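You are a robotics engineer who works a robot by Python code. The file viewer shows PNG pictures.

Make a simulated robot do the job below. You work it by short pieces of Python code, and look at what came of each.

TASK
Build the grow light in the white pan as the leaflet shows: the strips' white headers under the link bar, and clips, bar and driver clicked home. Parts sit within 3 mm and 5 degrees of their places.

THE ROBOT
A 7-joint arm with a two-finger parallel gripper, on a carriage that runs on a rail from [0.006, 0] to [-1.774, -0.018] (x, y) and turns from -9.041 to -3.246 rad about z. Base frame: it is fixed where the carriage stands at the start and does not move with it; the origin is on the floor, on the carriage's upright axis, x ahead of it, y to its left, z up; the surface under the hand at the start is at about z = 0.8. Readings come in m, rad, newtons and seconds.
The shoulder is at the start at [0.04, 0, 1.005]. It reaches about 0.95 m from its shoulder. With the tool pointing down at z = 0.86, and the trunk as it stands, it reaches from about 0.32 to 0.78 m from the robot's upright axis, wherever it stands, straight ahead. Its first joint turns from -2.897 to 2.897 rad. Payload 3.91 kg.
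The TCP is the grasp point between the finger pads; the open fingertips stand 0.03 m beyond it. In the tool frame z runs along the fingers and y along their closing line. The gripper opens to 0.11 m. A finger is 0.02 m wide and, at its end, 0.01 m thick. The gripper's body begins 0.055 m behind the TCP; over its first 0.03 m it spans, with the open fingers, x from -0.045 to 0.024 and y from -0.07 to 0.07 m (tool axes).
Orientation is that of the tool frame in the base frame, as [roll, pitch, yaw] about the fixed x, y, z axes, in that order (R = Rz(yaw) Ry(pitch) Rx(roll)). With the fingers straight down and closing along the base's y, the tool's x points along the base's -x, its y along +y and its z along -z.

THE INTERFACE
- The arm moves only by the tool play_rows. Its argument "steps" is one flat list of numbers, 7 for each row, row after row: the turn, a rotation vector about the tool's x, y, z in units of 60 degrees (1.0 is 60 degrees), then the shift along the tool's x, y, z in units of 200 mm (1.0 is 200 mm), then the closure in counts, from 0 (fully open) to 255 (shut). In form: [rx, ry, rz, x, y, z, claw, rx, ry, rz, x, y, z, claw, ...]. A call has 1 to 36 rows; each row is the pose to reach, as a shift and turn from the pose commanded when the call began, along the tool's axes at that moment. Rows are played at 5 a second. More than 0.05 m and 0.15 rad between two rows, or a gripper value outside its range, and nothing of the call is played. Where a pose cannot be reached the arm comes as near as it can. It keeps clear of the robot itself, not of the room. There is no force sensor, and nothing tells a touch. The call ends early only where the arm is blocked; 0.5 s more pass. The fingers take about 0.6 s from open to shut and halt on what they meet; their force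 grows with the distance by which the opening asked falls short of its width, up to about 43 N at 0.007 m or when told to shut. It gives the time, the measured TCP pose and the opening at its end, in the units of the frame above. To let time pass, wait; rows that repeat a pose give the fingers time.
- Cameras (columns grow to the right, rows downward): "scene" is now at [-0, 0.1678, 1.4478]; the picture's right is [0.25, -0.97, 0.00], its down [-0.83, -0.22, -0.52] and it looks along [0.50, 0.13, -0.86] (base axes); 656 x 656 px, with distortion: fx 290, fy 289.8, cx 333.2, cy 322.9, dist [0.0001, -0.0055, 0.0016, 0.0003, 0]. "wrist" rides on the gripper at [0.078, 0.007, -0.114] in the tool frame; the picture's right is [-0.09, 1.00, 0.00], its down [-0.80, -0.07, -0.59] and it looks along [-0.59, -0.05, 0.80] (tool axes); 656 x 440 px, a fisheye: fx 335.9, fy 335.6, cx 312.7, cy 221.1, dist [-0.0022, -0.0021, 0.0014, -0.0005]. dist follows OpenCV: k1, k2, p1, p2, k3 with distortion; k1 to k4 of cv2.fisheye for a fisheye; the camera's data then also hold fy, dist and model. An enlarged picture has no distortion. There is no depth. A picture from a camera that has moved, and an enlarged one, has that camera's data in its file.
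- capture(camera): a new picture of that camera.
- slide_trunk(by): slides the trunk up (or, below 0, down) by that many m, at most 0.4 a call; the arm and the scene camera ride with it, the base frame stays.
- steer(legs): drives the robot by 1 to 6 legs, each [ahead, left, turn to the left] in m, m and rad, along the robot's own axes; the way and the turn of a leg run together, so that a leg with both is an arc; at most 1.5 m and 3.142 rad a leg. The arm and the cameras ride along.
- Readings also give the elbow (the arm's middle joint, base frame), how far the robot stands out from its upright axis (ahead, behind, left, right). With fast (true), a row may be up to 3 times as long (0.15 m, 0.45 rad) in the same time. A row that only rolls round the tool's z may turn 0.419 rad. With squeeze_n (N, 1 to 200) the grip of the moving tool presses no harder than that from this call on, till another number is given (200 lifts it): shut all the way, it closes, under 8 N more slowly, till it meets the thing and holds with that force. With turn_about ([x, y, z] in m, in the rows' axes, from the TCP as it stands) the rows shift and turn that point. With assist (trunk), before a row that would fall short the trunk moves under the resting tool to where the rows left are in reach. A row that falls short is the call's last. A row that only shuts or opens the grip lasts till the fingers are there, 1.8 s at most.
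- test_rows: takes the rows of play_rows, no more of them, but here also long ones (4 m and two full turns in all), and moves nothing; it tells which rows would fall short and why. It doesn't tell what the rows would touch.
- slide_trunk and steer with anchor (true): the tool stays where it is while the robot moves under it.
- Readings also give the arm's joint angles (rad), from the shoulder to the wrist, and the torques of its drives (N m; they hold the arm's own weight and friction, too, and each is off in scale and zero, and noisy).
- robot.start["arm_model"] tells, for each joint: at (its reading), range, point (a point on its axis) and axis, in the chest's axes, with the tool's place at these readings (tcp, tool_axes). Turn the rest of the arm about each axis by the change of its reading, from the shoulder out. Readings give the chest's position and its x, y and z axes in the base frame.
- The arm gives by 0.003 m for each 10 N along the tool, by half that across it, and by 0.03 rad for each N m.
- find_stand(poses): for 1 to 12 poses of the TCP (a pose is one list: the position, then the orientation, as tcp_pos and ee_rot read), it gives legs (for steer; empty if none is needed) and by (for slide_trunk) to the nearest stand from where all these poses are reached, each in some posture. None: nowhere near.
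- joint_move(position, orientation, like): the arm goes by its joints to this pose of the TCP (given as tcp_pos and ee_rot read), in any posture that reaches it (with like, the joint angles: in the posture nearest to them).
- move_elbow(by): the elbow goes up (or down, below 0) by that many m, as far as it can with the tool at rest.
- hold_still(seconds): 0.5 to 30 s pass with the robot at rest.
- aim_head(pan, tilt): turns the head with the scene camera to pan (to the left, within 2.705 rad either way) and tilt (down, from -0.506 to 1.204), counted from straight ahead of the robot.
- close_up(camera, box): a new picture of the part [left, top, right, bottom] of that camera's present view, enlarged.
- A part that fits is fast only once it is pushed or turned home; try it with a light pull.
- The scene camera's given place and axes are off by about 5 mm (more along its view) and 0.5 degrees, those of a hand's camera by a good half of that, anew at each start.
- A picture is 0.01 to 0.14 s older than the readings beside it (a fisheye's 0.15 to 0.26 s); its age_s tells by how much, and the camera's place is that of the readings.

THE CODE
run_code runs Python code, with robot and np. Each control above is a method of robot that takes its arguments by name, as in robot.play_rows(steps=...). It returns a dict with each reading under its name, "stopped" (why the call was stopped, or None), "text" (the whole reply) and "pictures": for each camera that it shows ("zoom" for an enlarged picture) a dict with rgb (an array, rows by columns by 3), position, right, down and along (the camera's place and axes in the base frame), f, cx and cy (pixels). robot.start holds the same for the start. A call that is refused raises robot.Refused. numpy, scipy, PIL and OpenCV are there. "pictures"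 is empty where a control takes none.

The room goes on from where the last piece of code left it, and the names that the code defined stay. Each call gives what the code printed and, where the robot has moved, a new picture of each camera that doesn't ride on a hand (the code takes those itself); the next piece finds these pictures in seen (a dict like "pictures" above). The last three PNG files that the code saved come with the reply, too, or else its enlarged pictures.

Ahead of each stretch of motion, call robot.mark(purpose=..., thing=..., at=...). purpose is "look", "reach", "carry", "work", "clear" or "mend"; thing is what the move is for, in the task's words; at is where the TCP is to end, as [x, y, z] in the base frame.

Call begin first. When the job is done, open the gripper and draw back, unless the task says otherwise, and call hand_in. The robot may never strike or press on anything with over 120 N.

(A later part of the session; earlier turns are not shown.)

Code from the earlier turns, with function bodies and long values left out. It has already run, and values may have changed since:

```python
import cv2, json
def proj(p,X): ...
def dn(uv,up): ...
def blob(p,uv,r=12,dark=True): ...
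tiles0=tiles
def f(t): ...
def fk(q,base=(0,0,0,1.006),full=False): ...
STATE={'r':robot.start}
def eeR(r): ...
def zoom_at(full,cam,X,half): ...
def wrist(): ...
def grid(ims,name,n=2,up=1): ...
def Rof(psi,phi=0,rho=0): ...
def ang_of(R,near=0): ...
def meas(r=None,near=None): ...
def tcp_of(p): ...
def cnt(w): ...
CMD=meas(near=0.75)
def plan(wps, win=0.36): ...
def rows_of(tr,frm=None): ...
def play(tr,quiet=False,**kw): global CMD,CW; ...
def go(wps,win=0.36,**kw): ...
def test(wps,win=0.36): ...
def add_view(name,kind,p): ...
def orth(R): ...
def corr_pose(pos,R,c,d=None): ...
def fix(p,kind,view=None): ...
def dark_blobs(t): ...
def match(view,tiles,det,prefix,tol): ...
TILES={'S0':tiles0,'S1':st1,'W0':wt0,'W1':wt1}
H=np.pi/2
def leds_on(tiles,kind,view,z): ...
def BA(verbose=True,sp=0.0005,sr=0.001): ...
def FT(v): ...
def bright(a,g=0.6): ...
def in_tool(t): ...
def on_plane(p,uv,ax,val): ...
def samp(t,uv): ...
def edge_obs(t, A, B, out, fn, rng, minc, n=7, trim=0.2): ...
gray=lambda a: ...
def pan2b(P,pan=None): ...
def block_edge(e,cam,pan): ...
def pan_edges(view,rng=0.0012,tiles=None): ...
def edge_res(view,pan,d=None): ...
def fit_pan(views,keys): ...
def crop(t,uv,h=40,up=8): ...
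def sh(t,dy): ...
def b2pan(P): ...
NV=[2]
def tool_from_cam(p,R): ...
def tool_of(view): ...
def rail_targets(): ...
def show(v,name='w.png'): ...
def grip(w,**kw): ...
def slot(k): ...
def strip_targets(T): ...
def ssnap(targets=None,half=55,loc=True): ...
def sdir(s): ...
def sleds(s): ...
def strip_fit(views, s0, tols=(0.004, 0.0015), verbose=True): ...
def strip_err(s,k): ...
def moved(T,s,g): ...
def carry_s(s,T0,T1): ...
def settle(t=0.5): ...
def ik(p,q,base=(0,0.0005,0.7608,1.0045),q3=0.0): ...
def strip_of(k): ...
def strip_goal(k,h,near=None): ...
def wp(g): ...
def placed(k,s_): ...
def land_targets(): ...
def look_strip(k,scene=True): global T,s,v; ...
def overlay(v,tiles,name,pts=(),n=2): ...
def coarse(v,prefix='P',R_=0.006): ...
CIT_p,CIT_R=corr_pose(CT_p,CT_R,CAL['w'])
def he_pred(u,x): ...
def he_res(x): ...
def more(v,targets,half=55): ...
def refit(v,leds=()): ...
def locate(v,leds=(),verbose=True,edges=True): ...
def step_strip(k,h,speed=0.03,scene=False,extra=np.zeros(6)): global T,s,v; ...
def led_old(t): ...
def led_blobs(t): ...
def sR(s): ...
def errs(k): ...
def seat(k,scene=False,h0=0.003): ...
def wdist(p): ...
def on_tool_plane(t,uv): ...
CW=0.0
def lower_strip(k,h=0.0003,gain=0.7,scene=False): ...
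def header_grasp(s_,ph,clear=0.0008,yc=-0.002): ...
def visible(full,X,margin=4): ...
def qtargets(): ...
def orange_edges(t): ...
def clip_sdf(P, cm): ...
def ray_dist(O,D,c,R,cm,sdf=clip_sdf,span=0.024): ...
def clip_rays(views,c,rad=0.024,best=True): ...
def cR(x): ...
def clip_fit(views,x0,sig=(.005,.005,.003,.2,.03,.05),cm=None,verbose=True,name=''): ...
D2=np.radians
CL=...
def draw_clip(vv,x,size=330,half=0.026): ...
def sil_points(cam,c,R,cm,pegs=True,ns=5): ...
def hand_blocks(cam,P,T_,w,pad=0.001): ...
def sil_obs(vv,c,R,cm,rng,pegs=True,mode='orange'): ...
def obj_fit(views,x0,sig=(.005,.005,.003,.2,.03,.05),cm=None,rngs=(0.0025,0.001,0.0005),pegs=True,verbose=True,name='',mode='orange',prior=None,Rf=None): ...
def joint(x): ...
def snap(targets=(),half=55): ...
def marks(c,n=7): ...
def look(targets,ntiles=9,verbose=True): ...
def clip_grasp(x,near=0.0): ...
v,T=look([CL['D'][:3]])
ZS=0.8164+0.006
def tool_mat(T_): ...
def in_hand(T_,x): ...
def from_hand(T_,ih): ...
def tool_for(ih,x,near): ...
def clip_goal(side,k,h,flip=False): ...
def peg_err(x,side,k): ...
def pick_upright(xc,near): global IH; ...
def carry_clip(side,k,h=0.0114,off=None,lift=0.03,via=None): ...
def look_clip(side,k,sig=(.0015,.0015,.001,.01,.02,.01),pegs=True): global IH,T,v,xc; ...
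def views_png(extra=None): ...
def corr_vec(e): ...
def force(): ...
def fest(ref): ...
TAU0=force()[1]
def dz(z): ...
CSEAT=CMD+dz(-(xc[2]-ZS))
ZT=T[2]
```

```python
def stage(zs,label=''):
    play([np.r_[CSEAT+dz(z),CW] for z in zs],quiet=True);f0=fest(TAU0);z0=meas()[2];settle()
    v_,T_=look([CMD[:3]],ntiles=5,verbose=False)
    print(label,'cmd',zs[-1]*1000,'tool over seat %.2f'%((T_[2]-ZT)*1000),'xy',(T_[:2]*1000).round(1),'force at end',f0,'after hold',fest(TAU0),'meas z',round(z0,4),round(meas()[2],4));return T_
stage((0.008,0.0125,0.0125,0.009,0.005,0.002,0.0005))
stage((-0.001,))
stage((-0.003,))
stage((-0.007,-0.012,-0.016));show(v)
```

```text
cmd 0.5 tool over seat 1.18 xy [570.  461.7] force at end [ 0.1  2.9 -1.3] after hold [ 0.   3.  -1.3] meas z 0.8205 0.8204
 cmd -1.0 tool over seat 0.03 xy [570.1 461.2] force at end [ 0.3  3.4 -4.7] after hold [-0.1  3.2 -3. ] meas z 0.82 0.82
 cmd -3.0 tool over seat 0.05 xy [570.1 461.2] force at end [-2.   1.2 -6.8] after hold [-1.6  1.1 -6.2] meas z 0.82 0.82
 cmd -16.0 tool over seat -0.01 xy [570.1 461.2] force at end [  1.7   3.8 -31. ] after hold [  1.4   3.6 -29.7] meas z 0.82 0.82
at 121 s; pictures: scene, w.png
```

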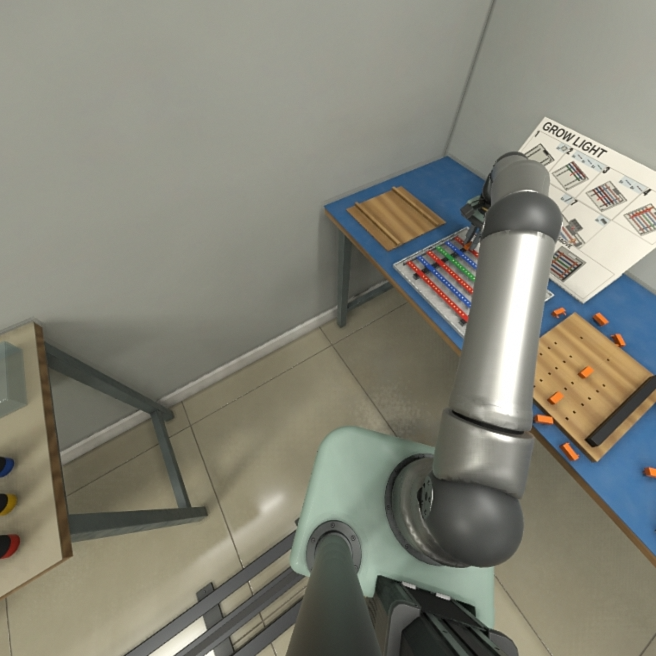

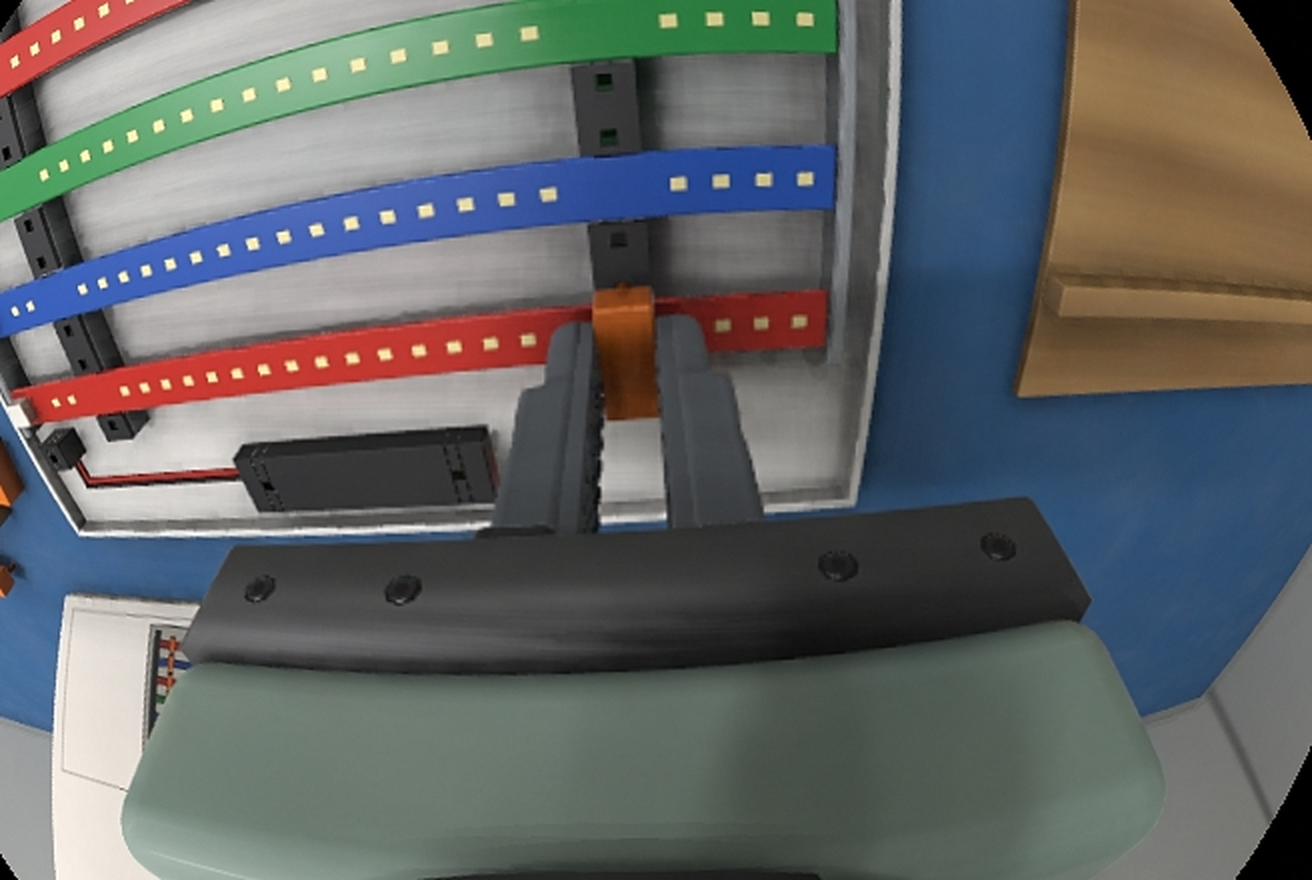

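```python
for zs in [(-0.009,-0.004,-0.001),(0.0002,),(0.0013,),(0.0026,)]:
    T_=stage(zs)
    if T_[2]-ZT>0.001: break
```

```text
cmd -1.0 tool over seat 0.01 xy [570.1 461.2] force at end [-2.7  0.4 -1.3] after hold [-2.4  0.9 -2.5] meas z 0.82 0.82
 cmd 0.2 tool over seat 0.04 xy [570.1 461.3] force at end [-1.   2.6  1.3] after hold [-1.   2.4  0.5] meas z 0.82 0.82
 cmd 1.3 tool over seat 0.08 xy [570.1 461.3] force at end [-1.3  2.4  2.9] after hold [-1.1  2.4  2.3] meas z 0.82 0.82
 cmd 2.6 tool over seat 0.08 xy [570.1 461.3] force at end [-1.6  2.1  4.5] after hold [-1.2  2.4  3.8] meas z 0.82 0.82
at 125 s; pictures: scene, 1021_zoom.png, 1022_zoom.png, 1023_zoom.png
```

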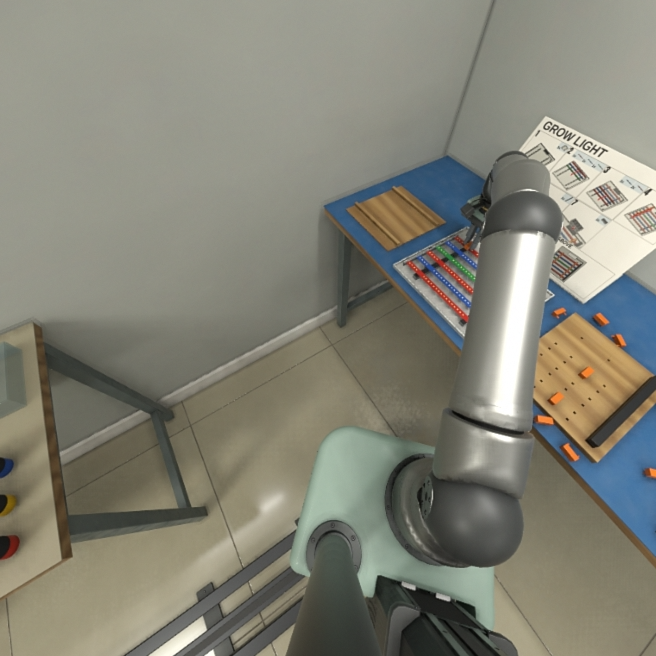

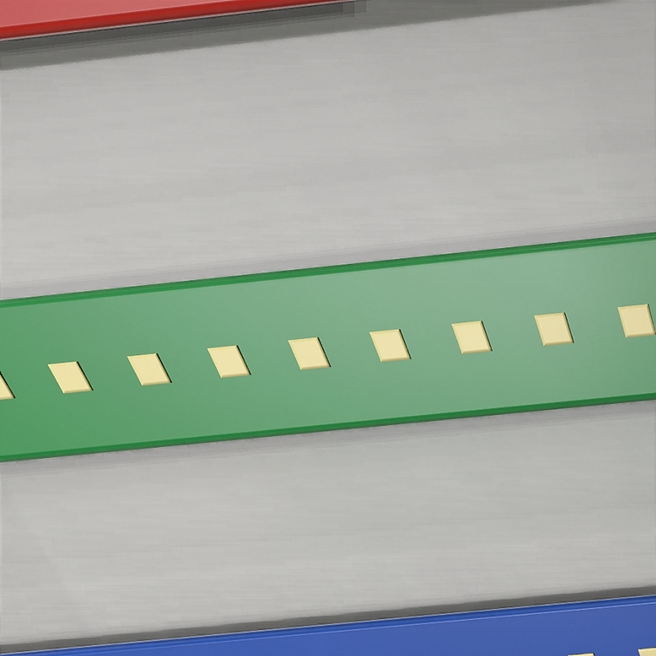

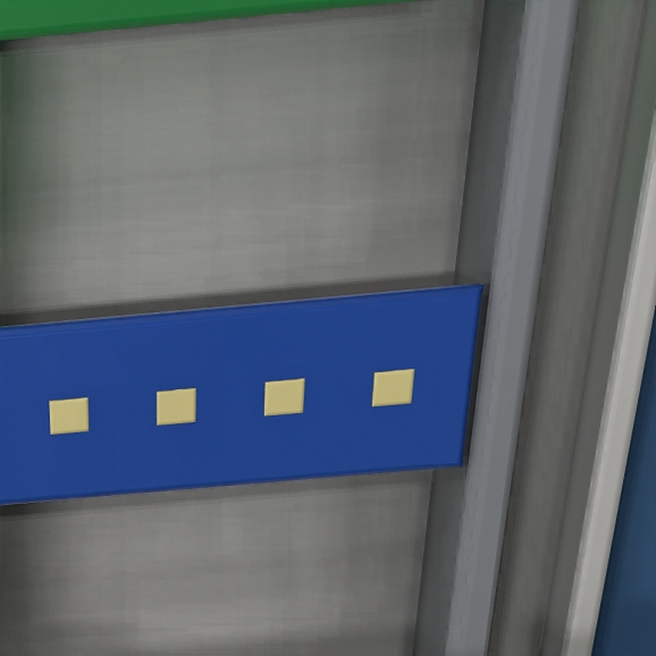

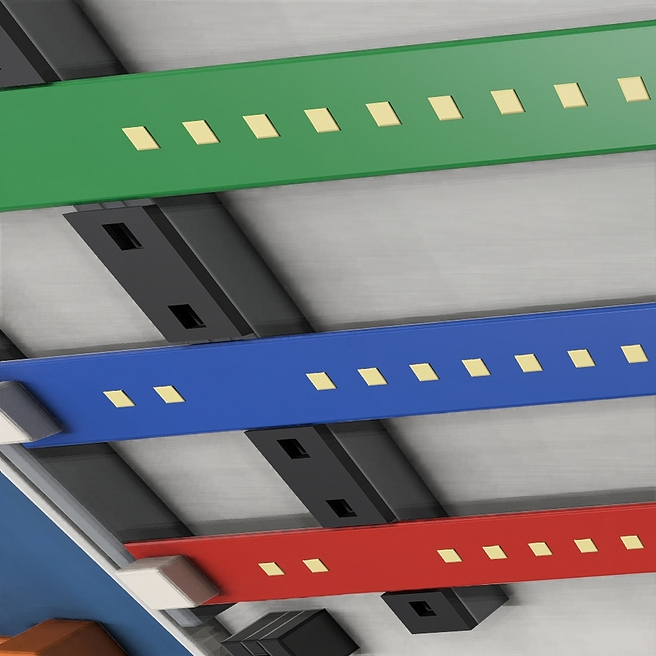

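```python
for zs in [(0.004,),(0.0055,)]:
    T_=stage(zs)
    if T_[2]-ZT>0.001: break
grid([TILES['W%d'%NV[0]][0]],'a.png',n=1)
```

```text
cmd 4.0 tool over seat 4.20 xy [569.8 461.9] force at end [0.1 3.3 0.8] after hold [0.  2.9 0.2] meas z 0.8242 0.8245
at 126 s; pictures: scene, a.png
```

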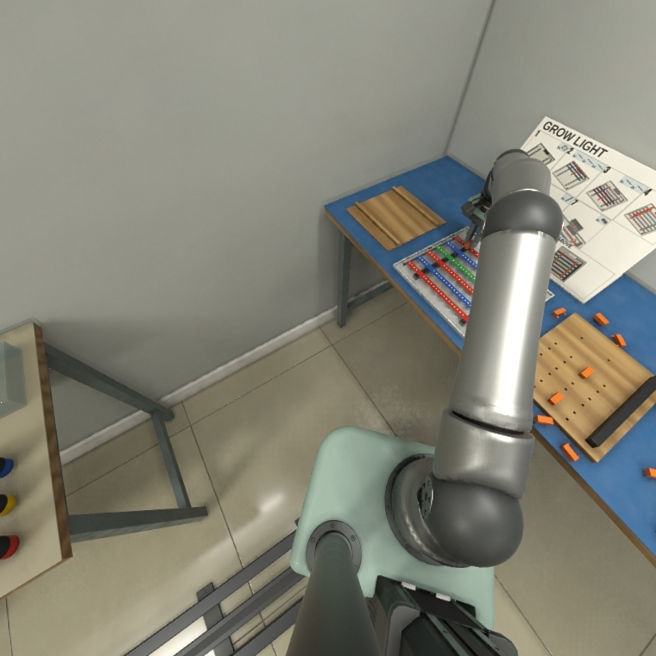

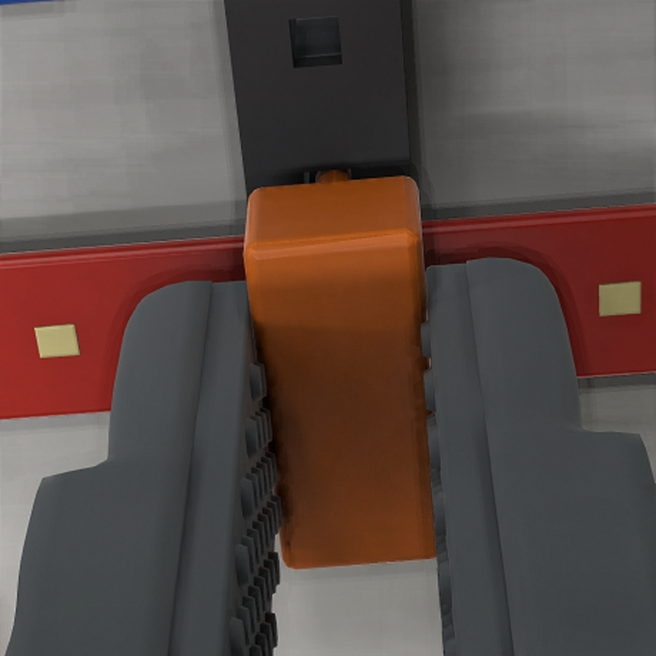

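```python
play([np.r_[CSEAT+dz(z),CW] for z in (0.009,0.0125,0.0125,0.009,0.005,0.001,-0.003,-0.007,-0.007,-0.003)],quiet=True);print('press',fest(TAU0),meas()[2])
r=play([np.r_[CSEAT+dz(z),CW] for z in (-0.002,-0.001,0.001,0.003)],squeeze_n=1.2,quiet=True);print('pull',fest(TAU0),meas()[2],r['grip_width']);settle()
print(fest(TAU0),STATE['r']['grip_width'])
v,T=look([CMD[:3]]+[pan2b([slot(0)-0.045,0.09,0.816])]);print('tool over seat',(T[2]-ZT)*1000)
xc=obj_fit([v],clip_goal(1,0,0.001),sig=(.0003,.0003,.003,.01,.01,.01),pegs=False,rngs=(0.0015,0.0008,0.0004));peg_err(xc,1,0);views_png()
```

```text
press [ 0.3  0.6 -6.5] 0.8202000202685701
pull [-0.1  0.1  0.1] 0.8228000624889414 0.0139
[-0.   0.2 -0.6] 0.0139
W61 edges 15 pts 53 res mm 0.020 tool [0.5702, 0.4615, 0.8241, 0.0072, 0.0028, -0.0011] -cmd [-0.6  1.5  1.6 -3.8  2.8 -1.1] d-d0 [ 0.5 -0.7  0.  -1.8 -1.2  1.2]
tool over seat 3.6609919529766444
 [0.5707, 0.4615, 0.826, 0.0114, 0.0009, -0.0005] n [10] inl 1.00 med 0.013 sd [0.2, 0.1, 0.4, 8.2, 9.5, 8.7]
  pegs (u,v,height over holes) mm [[0.16, 0.1, -4.69], [0.16, 0.09, -4.71]] body over seat 3.60 tilt [ 1. -1.]
at 130 s; pictures: scene, w.png, a.png
```

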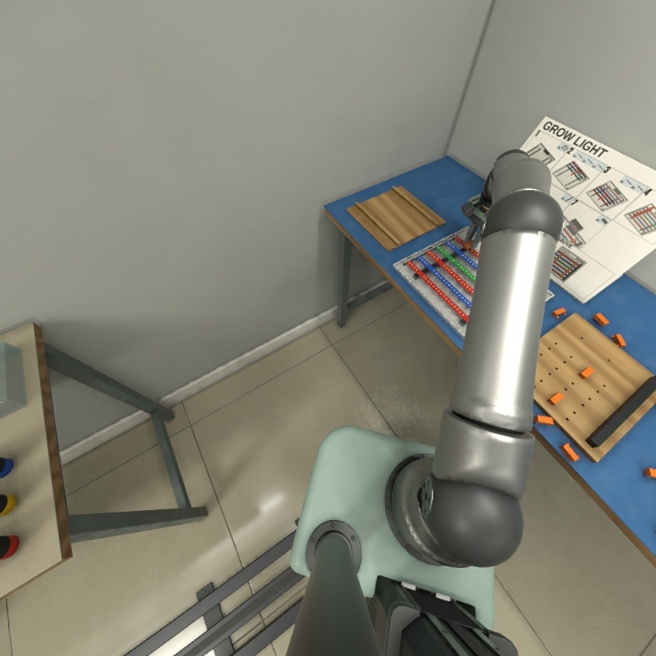

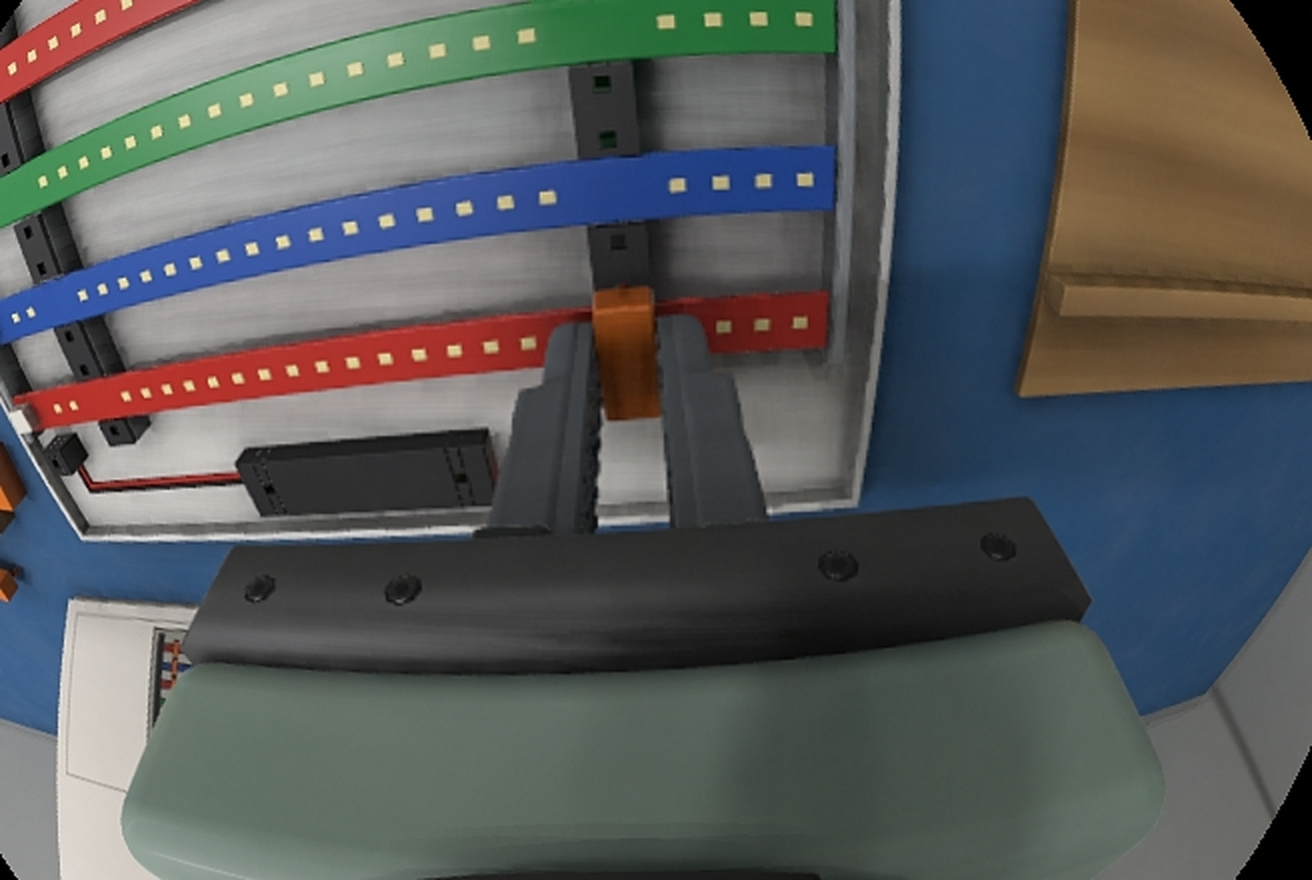

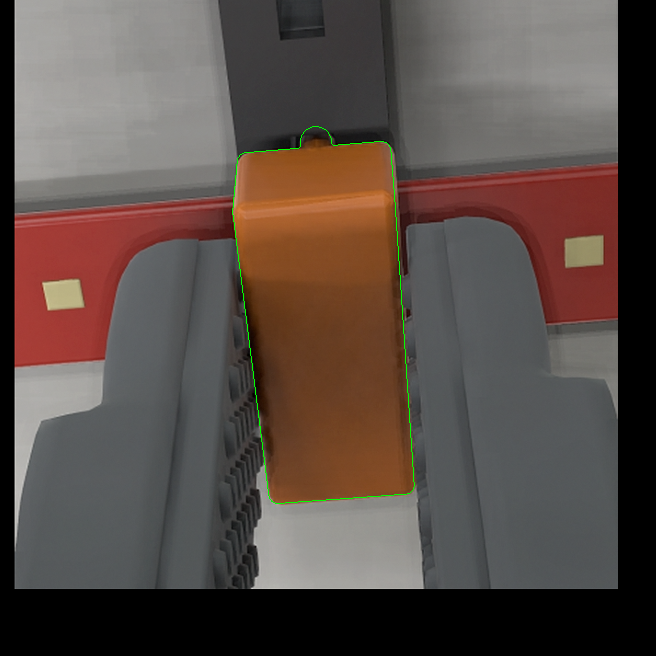

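```python
play([np.r_[CSEAT+dz(z),CW] for z in (0.006,0.0125,0.0125,0.009,0.005,0.001,-0.003,-0.007,-0.009,-0.009)],quiet=True,squeeze_n=200);print('press',fest(TAU0),meas()[2],STATE['r']['grip_width'])
T_=stage((-0.005,-0.002,-0.0005,0.0004,0.0011))
grid([TILES['W%d'%NV[0]][0]],'a.png',n=1)
```

```text
press [  1.4   1.  -15.6] 0.8195002780475494 0.0125
 cmd 1.1 tool over seat 0.04 xy [570.1 461.3] force at end [4.5 0.9 2.7] after hold [3.9 0.7 2.4] meas z 0.8195 0.8195
at 134 s; pictures: scene, a.png
```

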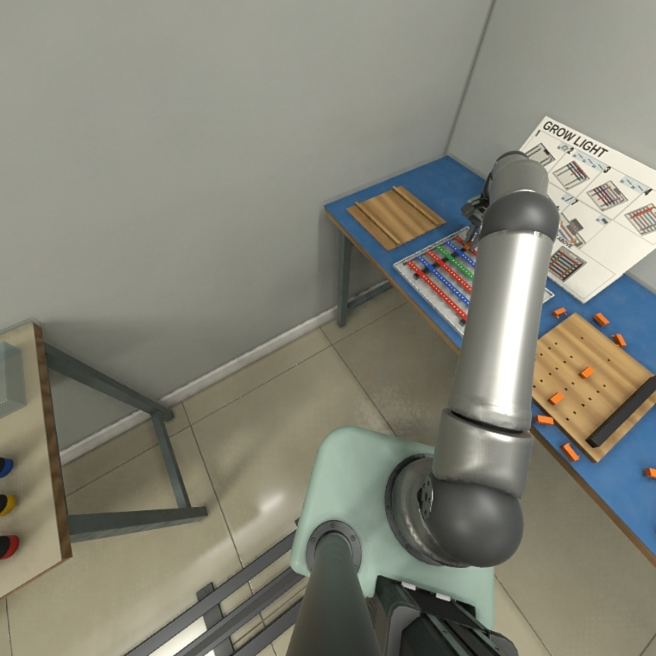

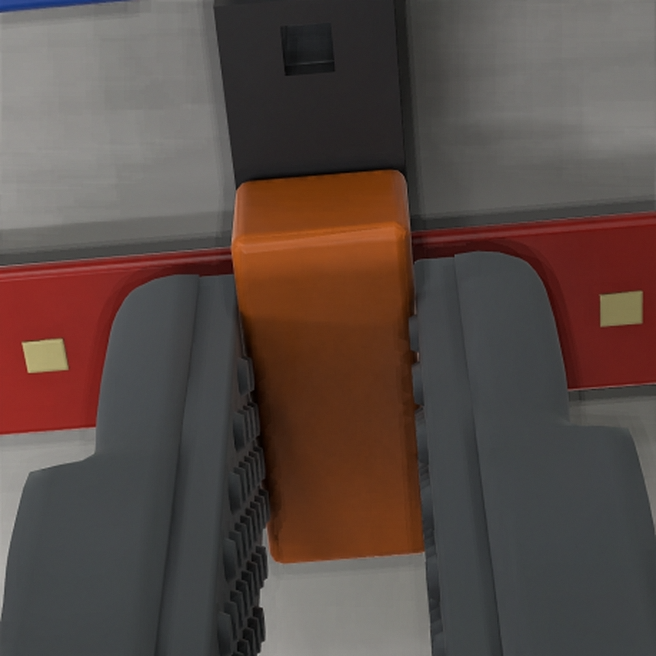

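```python
def wire(t,T_,boxes):
    im=bright(t['rgb'],0.7).copy();R=tool_mat(T_)
    for C,col in boxes:
        U=proj(t,T_[:3]+C@R.T).round().astype(int)
        for i in range(8):
            for b in(1,2,4):
                if i&b==0: cv2.line(im,tuple(U[i]),tuple(U[i|b]),col,1)
    return im
def bx(lo,hi): return np.array([[(lo,hi)[(i>>k)&1][k] for k in range(3)] for i in range(8)],float)
camb=bx((-0.021,-0.015,-0.03),(0.021,0.015,0.0))@CIT_R.T+CIT_p-[0,0,0.03]
BX=[(bx((-0.045,-0.022,-0.125),(-0.02,0.022,-0.085)),(0,255,0)),(bx((-0.024,-0.07,-0.13),(0.024,0.07,-0.085)),(255,255,0)),(camb,(255,0,255))]
t0=fix(robot.start['pictures']['scene'],'s','S0')
ims=[wire(fix(TILES['S17'][0],'s','S17'),tool_of('W38'),BX),wire(fix(TILES['S5'][0],'s','S5'),tool_of('W7'),BX),wire(fix(TILES['S13'][0],'s','S13'),tool_of('W35'),BX),wire(fix(tiles0[8],'s','S0'),tool_of('W0'),BX)]
grid(ims,'a.png')
print(camb.round(3))
```

```text
[[ 0.109 -0.013 -0.16 ]
 [ 0.106  0.029 -0.16 ]
 [ 0.085 -0.015 -0.178]
 [ 0.081  0.027 -0.178]
 [ 0.091 -0.014 -0.136]
 [ 0.088  0.028 -0.136]
 [ 0.067 -0.016 -0.153]
 [ 0.064  0.026 -0.153]]
at 134 s; pictures: a.png
```

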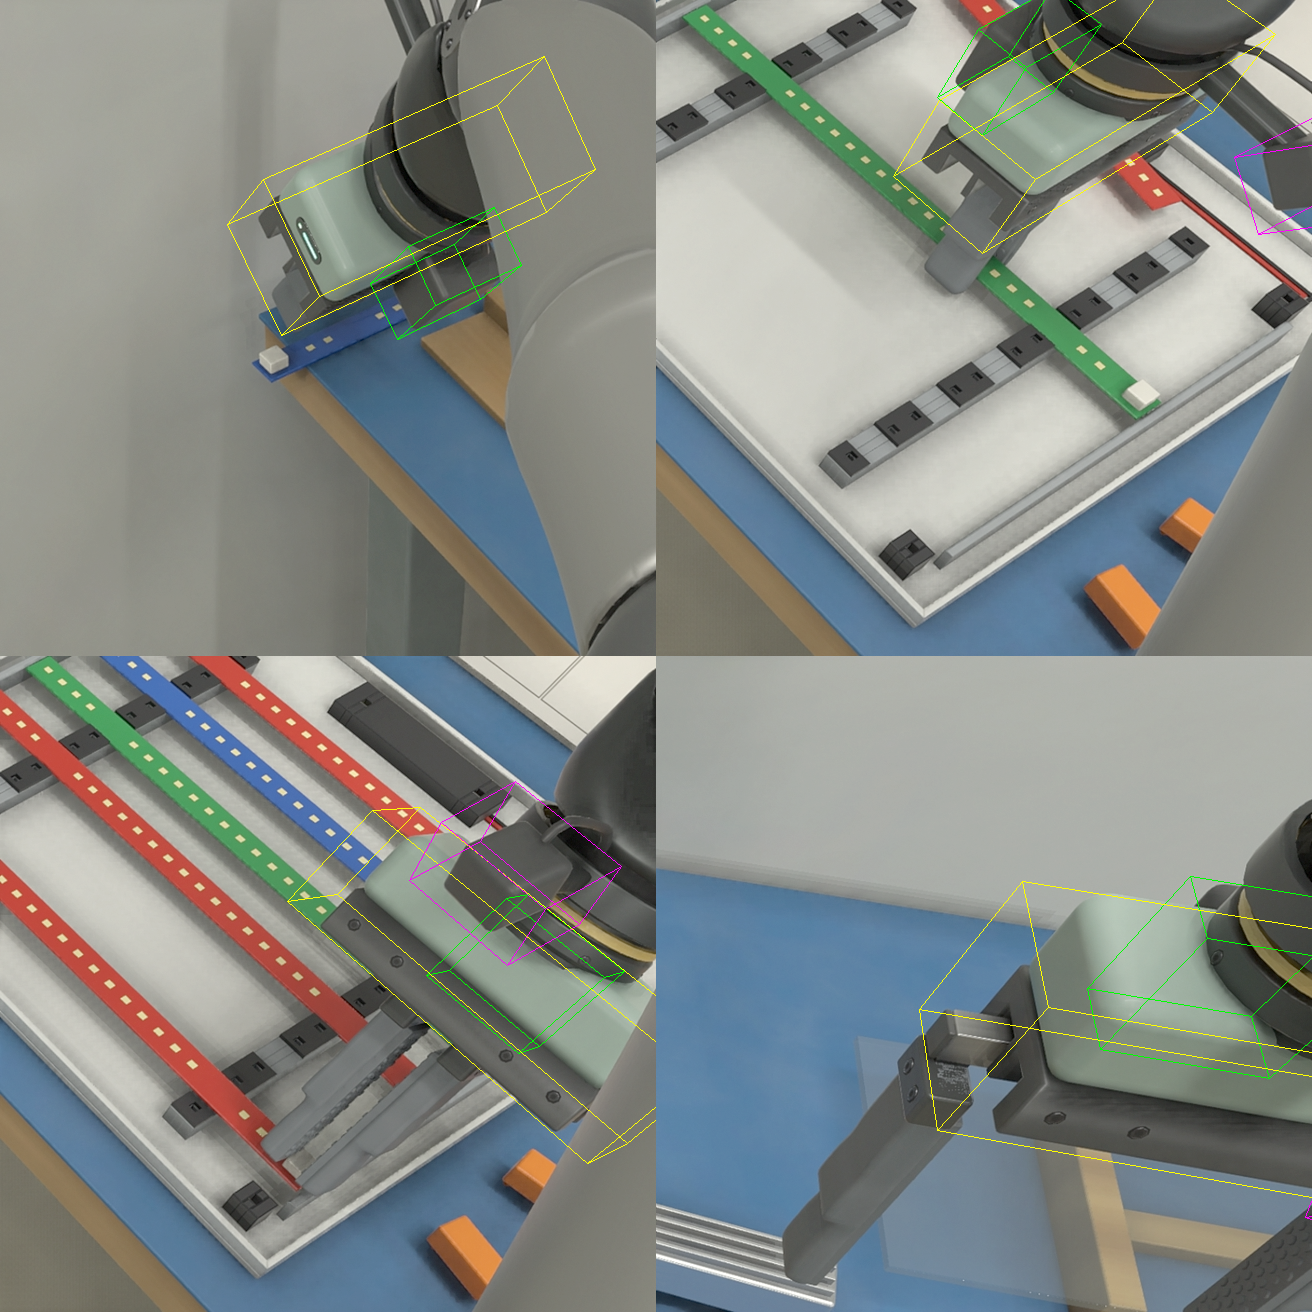

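```python
def side_grasp(x,th,near):
    R=cR(x);up=R[:,2].copy();up[2]=0;up/=np.linalg.norm(up);peg=-up;dn_=np.array([0,0,-1.])
    f_=dn_*np.cos(th)+peg*np.sin(th)
    P=x[:3]+dn_*(0.006-0.01*np.sin(th))+peg*(0.005-0.01*np.cos(th))-0.0014*f_
    psi=np.arctan2(peg[1],peg[0]);psi+=2*np.pi*np.round((near-psi)/(2*np.pi))
    return np.r_[P,psi,th,0]
DONE={(1,0):True}
gS=side_grasp(CL['S1'],D2(45),-1.5);print(gS,ik(gS,np.array([0.3,1,0,1,0,1,2]))[0].round(2))
IH=in_hand(gS,CL['S1']);Tg=tool_for(IH,clip_goal(1,2,0),-1.5);print(Tg,ik(Tg,np.array([0.3,1,0,1,0,1,2]))[0].round(2))
c=gS-np.array([0.0005,0.002,0.0015,0,0,0])
wps=[(CMD+dz(0.03),None,0.1),(c+[0,0.012,0.055,0,0,0],0.044,0.22),(c+dz(0.018),None,0.09)]
txt=test(wps);print(txt);assert 'every row' in txt
robot.mark(purpose='clear',thing='clip',at=list(tcp_of(CMD+dz(0.03))))
play([np.r_[CMD+dz(-0.001),0.018],np.r_[CMD+dz(-0.001),0.026]],quiet=True)
robot.mark(purpose='reach',thing='clip',at=list(tcp_of(gS)))
go(wps);settle()
v,T=look([CL['S1'][:3]]);show(v)
xc=obj_fit([v],CL['S1'],sig=(.005,.005,.0002,.1,.01,.01),name='S1');print(CL['S1'].round(4));views_png()
```

```text
[ 0.60806536  0.17439135  0.80910529 -1.69613513  0.78539816  0.        ] [ 0.28  1.1  -0.    1.06 -0.62  1.51  2.39]
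[ 4.94565553e-01  4.58459595e-01  8.25494301e-01 -1.56672329e+00
 -7.69049566e-01  2.22044605e-16] [0.24 0.75 0.   1.73 1.3  0.68 1.01]
every row is in reach
t 138.9 rows 19 cmd [ 0.6076  0.1724  0.8256 -1.6961  0.7854  0.    ] meas-cmd mm [0.2 0.2 2.3] mrad [ 5.  -2.4  0.4] grip 0.0438 q [-0.127, 1.258, -0.932, 1.073, 0.173, 1.424, 1.936] tau [-0.99, -25.29, -7.61, -4.37, -0.75, 0.14, 0.01]
W63 edges 6 pts 6 res mm 0.032 tool [0.6092, 0.175, 0.8264, -1.6927, 0.7818, 0.0015] -cmd [ 1.6  2.6  0.8  3.4 -3.6  1.5] d-d0 [-0.8 -1.6  0.4 -0.4  0.5  1.1]
S1 [0.6079, 0.1713, 0.8071, -0.1498, 0.0044, -1.554] n [30] inl 1.00 med 0.016 sd [0.1, 0.3, 0.1, 12.7, 5.9, 7.8]
[ 0.6077  0.1714  0.807  -0.1252  0.0079 -1.5544]
at 139 s; pictures: scene, w.png, a.png
```

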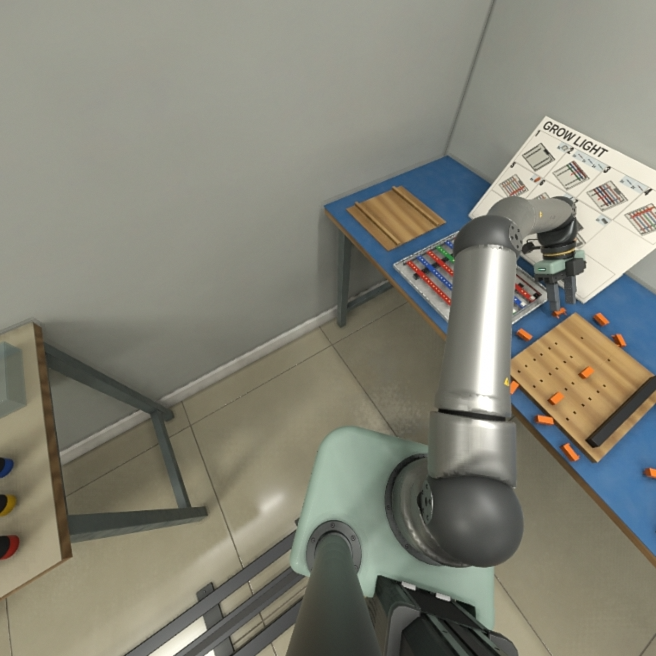

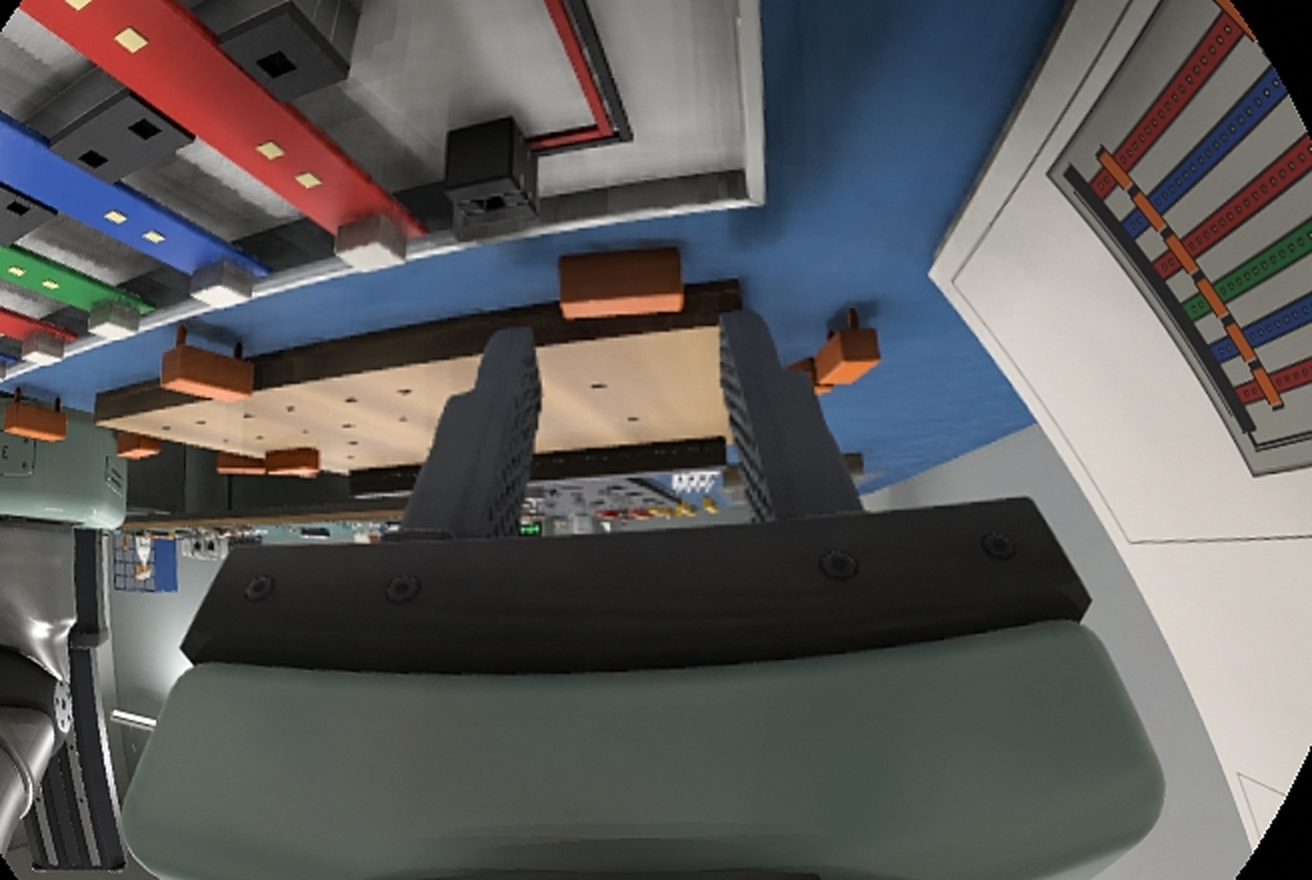

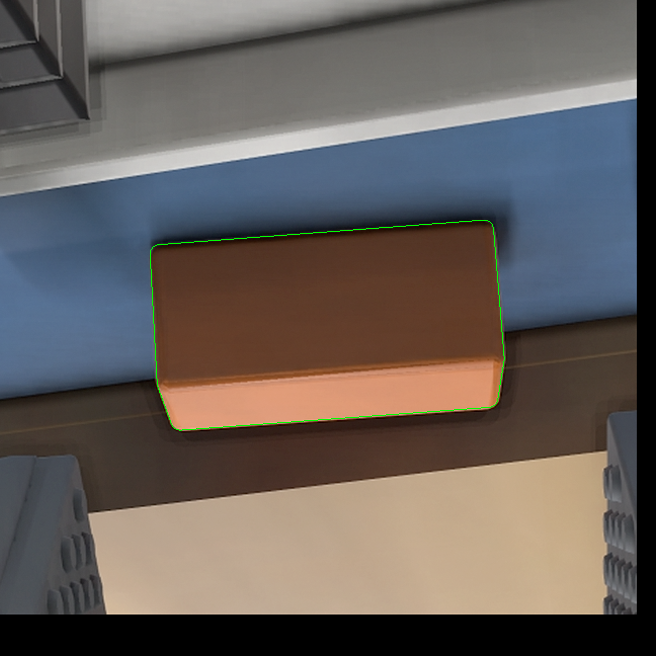

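```python
def pick_side(g_,x):
    global IH,v,T,xc
    d=g_-T;d[3:]*=0.6
    tr=list(plan([(CMD+d,None,0.05)],0.2));tr.append(np.r_[tr[-1][:6],0.0])
    r=play(tr,squeeze_n=200,quiet=True);print('grip',r['grip_width'])
    v,T=look([x[:3]]);print('tool-goal',((T-g_)*1000).round(1))
    xc=obj_fit([v],x,sig=(.001,.001,.0003,.03,.01,.02),name='held');IH=in_hand(T,xc);print(IH[0]*1000)
    return 0.027<r['grip_width']<0.032
xs=CL['S1'].copy();xs[3]=-0.135;xs[4]=0;xs[5]=-H
gS=side_grasp(xs,D2(45),-1.5)
ok=pick_side(gS,xs);views_png()
```

```text
grip 0.0295
W64 edges 5 pts 3 res mm 0.028 tool [0.6079, 0.1747, 0.8085, -1.7006, 0.7802, 0.0034] -cmd [ 1.4  2.9  0.2  3.4 -7.3  4.3] d-d0 [-0.6 -1.8  0.  -0.1  0.2  0. ]
tool-goal [-0.2  0.3 -0.6  5.2 -5.2  3.4]
held [0.6076, 0.1706, 0.8072, -0.1394, -0.0016, -1.5681] n [18] inl 1.00 med 0.006 sd [1.0, 0.6, 0.2, 22.0, 6.8, 11.7]
[-2.03680418  0.23080073  3.77970953]
at 141 s; pictures: scene, w.png, a.png
```

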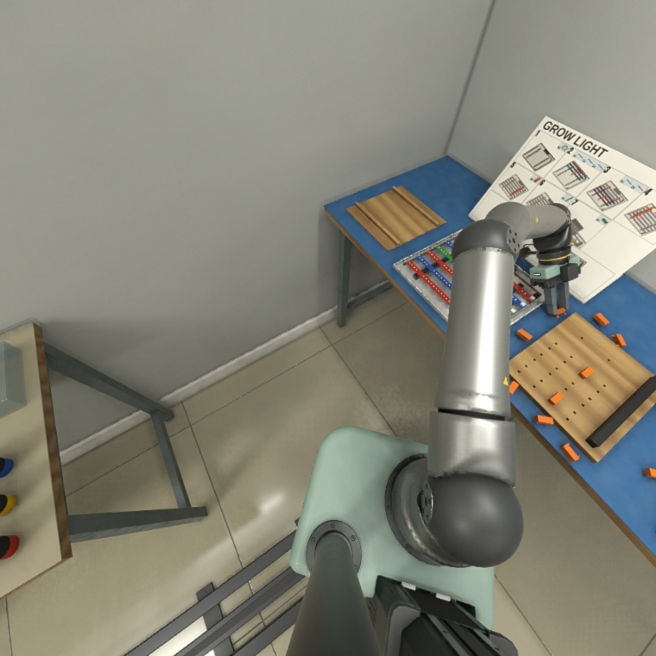

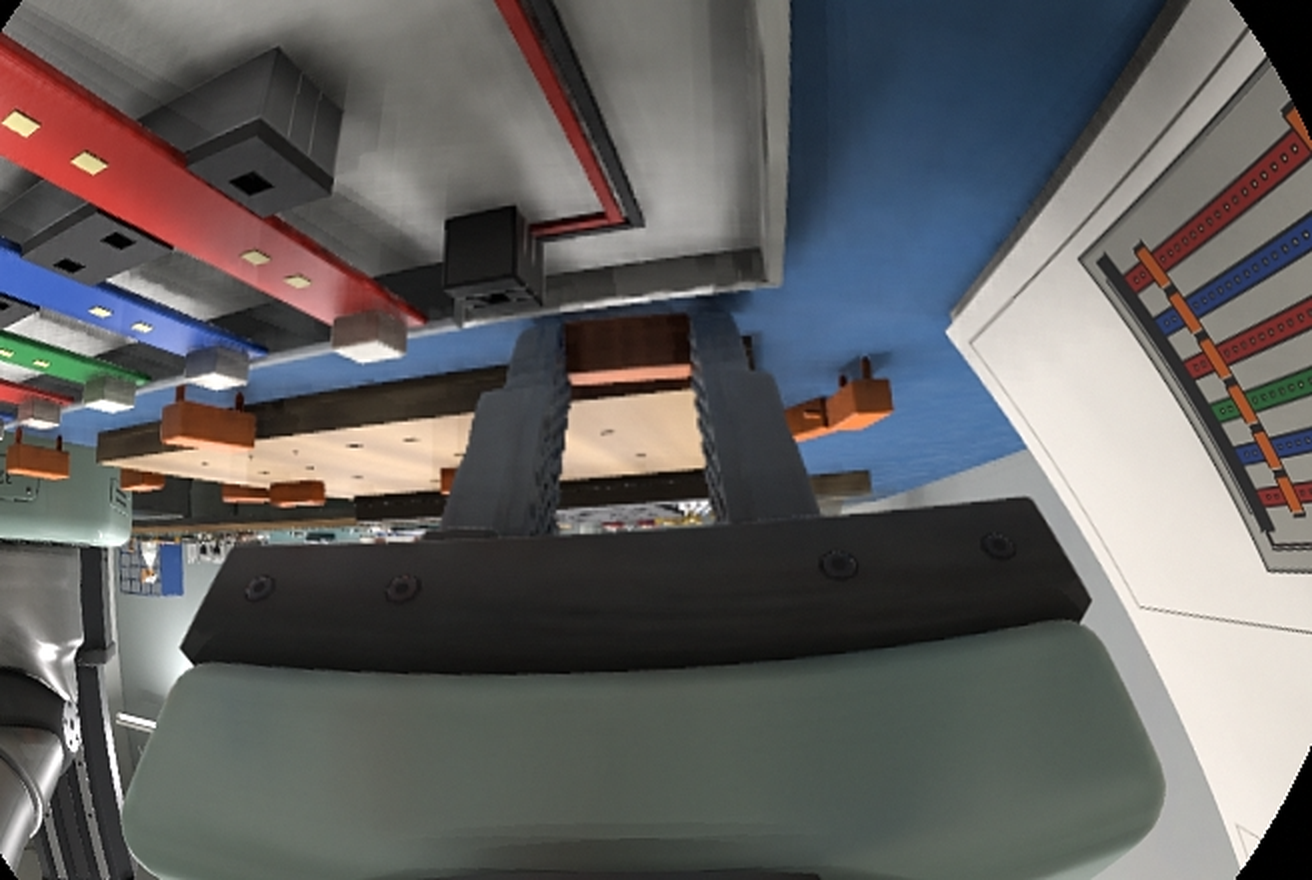

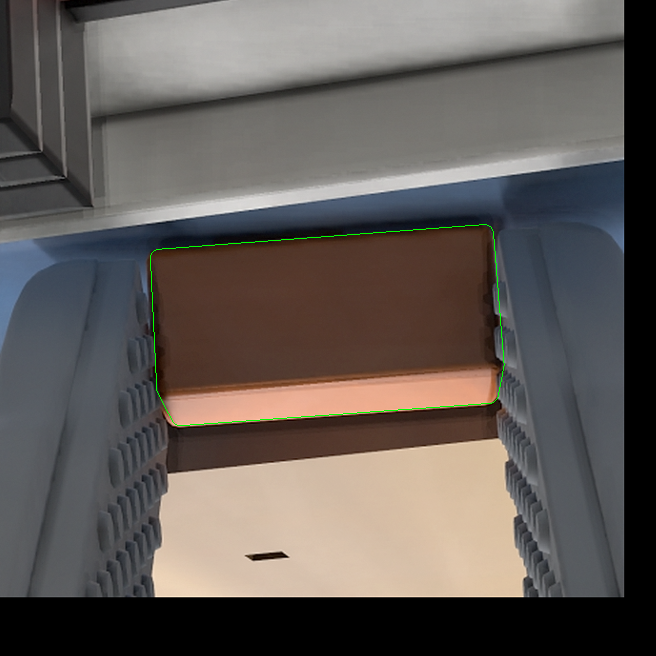

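```python
x1=xs.copy();x1[0]=xc[0];x1[1]=0.171;x1[2]=0.8071;x1[3]=T[3]+H
IH=in_hand(T,x1);IH[0][1]=0;print(IH[0]*1000)
FLIP=False;NEAR=-1.5
carry_clip(1,2,off=np.array([0.0,0.002,0.002,0,0,0]),lift=0.05)
print(STATE['r']['joint angles'])
e=look_clip(1,2,sig=(.0003,.001,.0006,.006,.006,.02));views_png()
```

```text
[-1.6293949  0.         3.5775956]
[0.119, 0.744, -0.175, 1.74, 1.41, 0.784, 0.965]
W65 edges 12 pts 37 res mm 0.037 tool [0.4955, 0.4583, 0.838, -1.564, -0.79, 0.0016] -cmd [ 0.9  1.2  2.6 -1.8  0.6  1.6] d-d0 [ 0.2  0.3  0.1 -0.3  1.8  0.4]
  clip [0.4955, 0.4596, 0.8343, 0.009, -0.0013, 0.0004] n [18] inl 1.00 med 0.010 sd [0.3, 0.2, 0.5, 3.5, 5.8, 11.0]
  in hand mm [-1.74 -0.    3.5 ] tau [-0.71, -21.66, -1.52, -6.52, 0.45, 0.46, 0.07]
  pegs (u,v,height over holes) mm [[0.94, -0.86, 3.61], [0.94, -0.93, 3.64]] body over seat 11.93 tilt [-1.  0.]
at 145 s; pictures: scene, w.png, a.png
```

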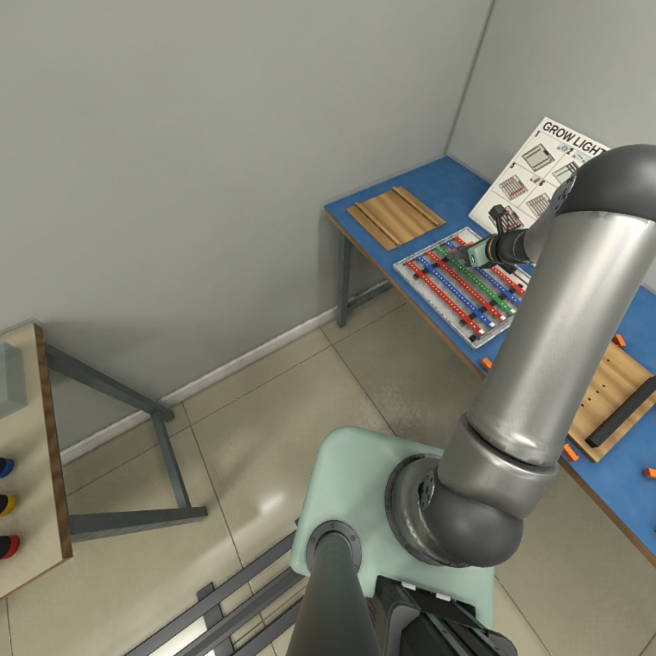

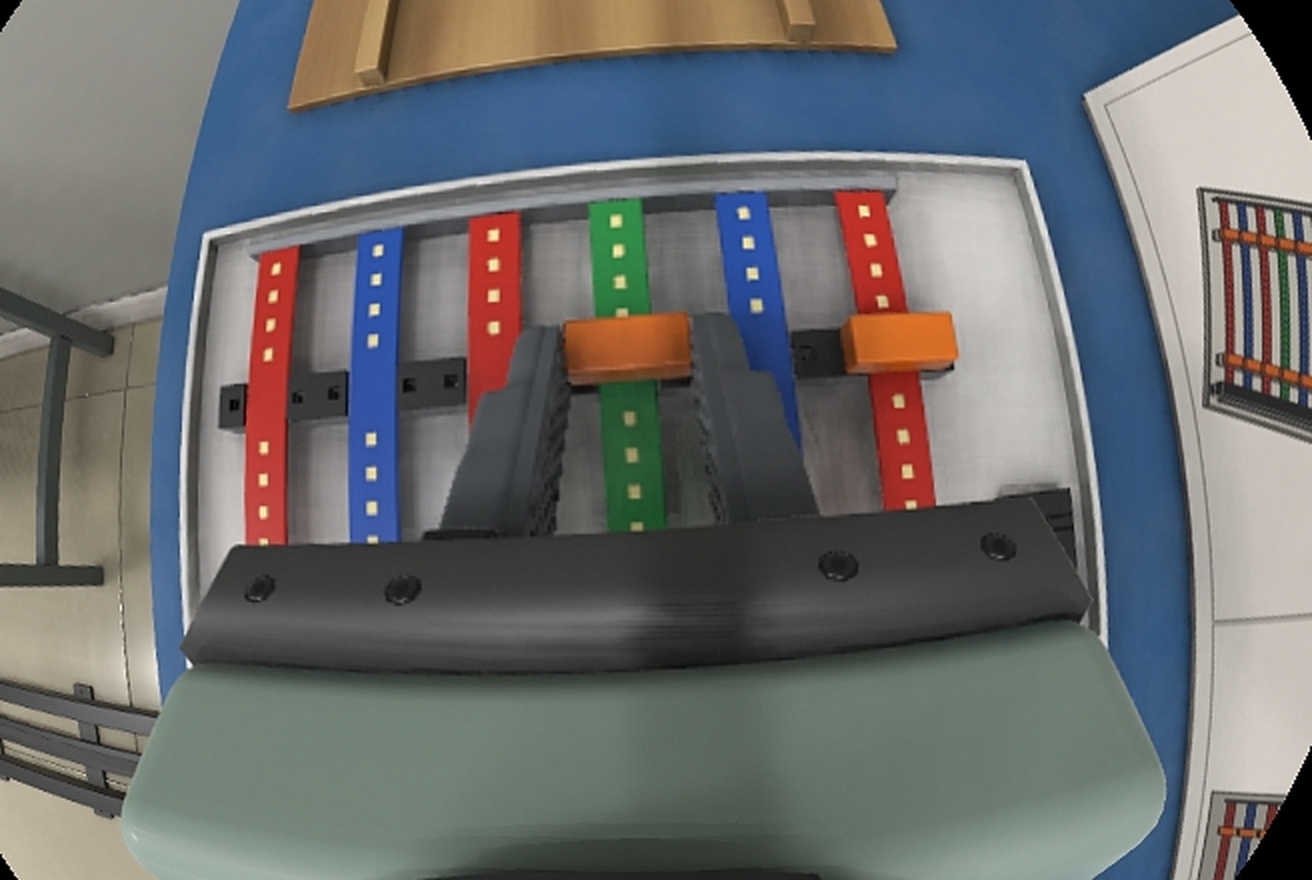

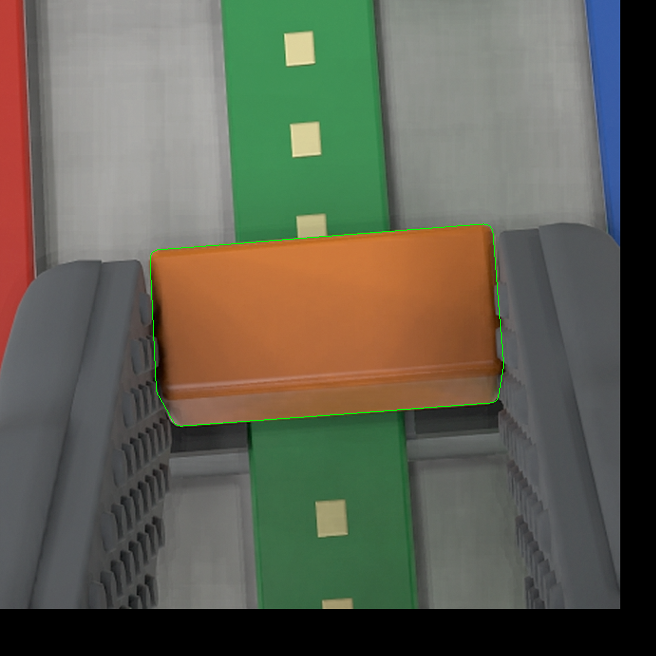

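```python
def rows_z(c,zs): return [np.r_[c+dz(z),CW] for z in zs]
def insert(side,k,e,sig=(.0005,.0005,.0005,.01,.02,.01)):
    global TAU0,CSEAT
    TAU0=force()[1];d,hh=corr_vec(e);c=CMD+d;over=xc[2]-ZS
    CSEAT=c+dz(-over)
    robot.mark(purpose='work',thing='clip',at=list(tcp_of(CSEAT)))
    z0=meas()[2]
    play(rows_z(CSEAT,(0.0104,0.0075,0.0045,0.003)),quiet=True);F=fest(TAU0)
    print('  in: force',F,'moved down %.1f of %.1f'%((z0-meas()[2])*1000,(over-0.003)*1000))
    return F[2]>-4
def press_pull(look_fn,press=0.006,target=2.2,hold=True):
    global v,T
    play(rows_z(CSEAT,(0,-press/2,-press,-press)),quiet=True);Fp=fest(TAU0);kk=max(-Fp[2]/(press*1000+0.5),1.5)
    z=-0.0006;play(rows_z(CSEAT,(-press/2,-0.0015,z)),quiet=True);F=fest(TAU0)
    look_fn();z_ref=T[2];print('  press',Fp,'k %.1f N/mm'%kk,'eased',F)
    for it in range(3):
        step=float(np.clip((target-F[2])/kk,0.3,2.2))/1000;z+=step
        play(rows_z(CSEAT,(z,)),quiet=True);F1=fest(TAU0);settle();F=(F1+fest(TAU0))/2
        v,T=look([CMD[:3]],ntiles=5,verbose=False);rise=(T[2]-z_ref)*1000
        print('  pull cmd %.1f'%(z*1000),'force',F.round(1),'rise %.2f'%rise,'xy',(T[:2]*1000).round(1))
        if rise>0.45: return False
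        if F[2]>1.3: return True
    return None
ok=insert(1,2,e)
if ok: print('HELD',press_pull(lambda:look_clip(1,2,sig=(.0003,.001,.0006,.006,.006,.02),pegs=False)))
views_png()
```

```text
in: force [-0.1 -0.6 -8.4] moved down 2.4 of 8.9
at 146 s; pictures: scene, w.png, a.png
```

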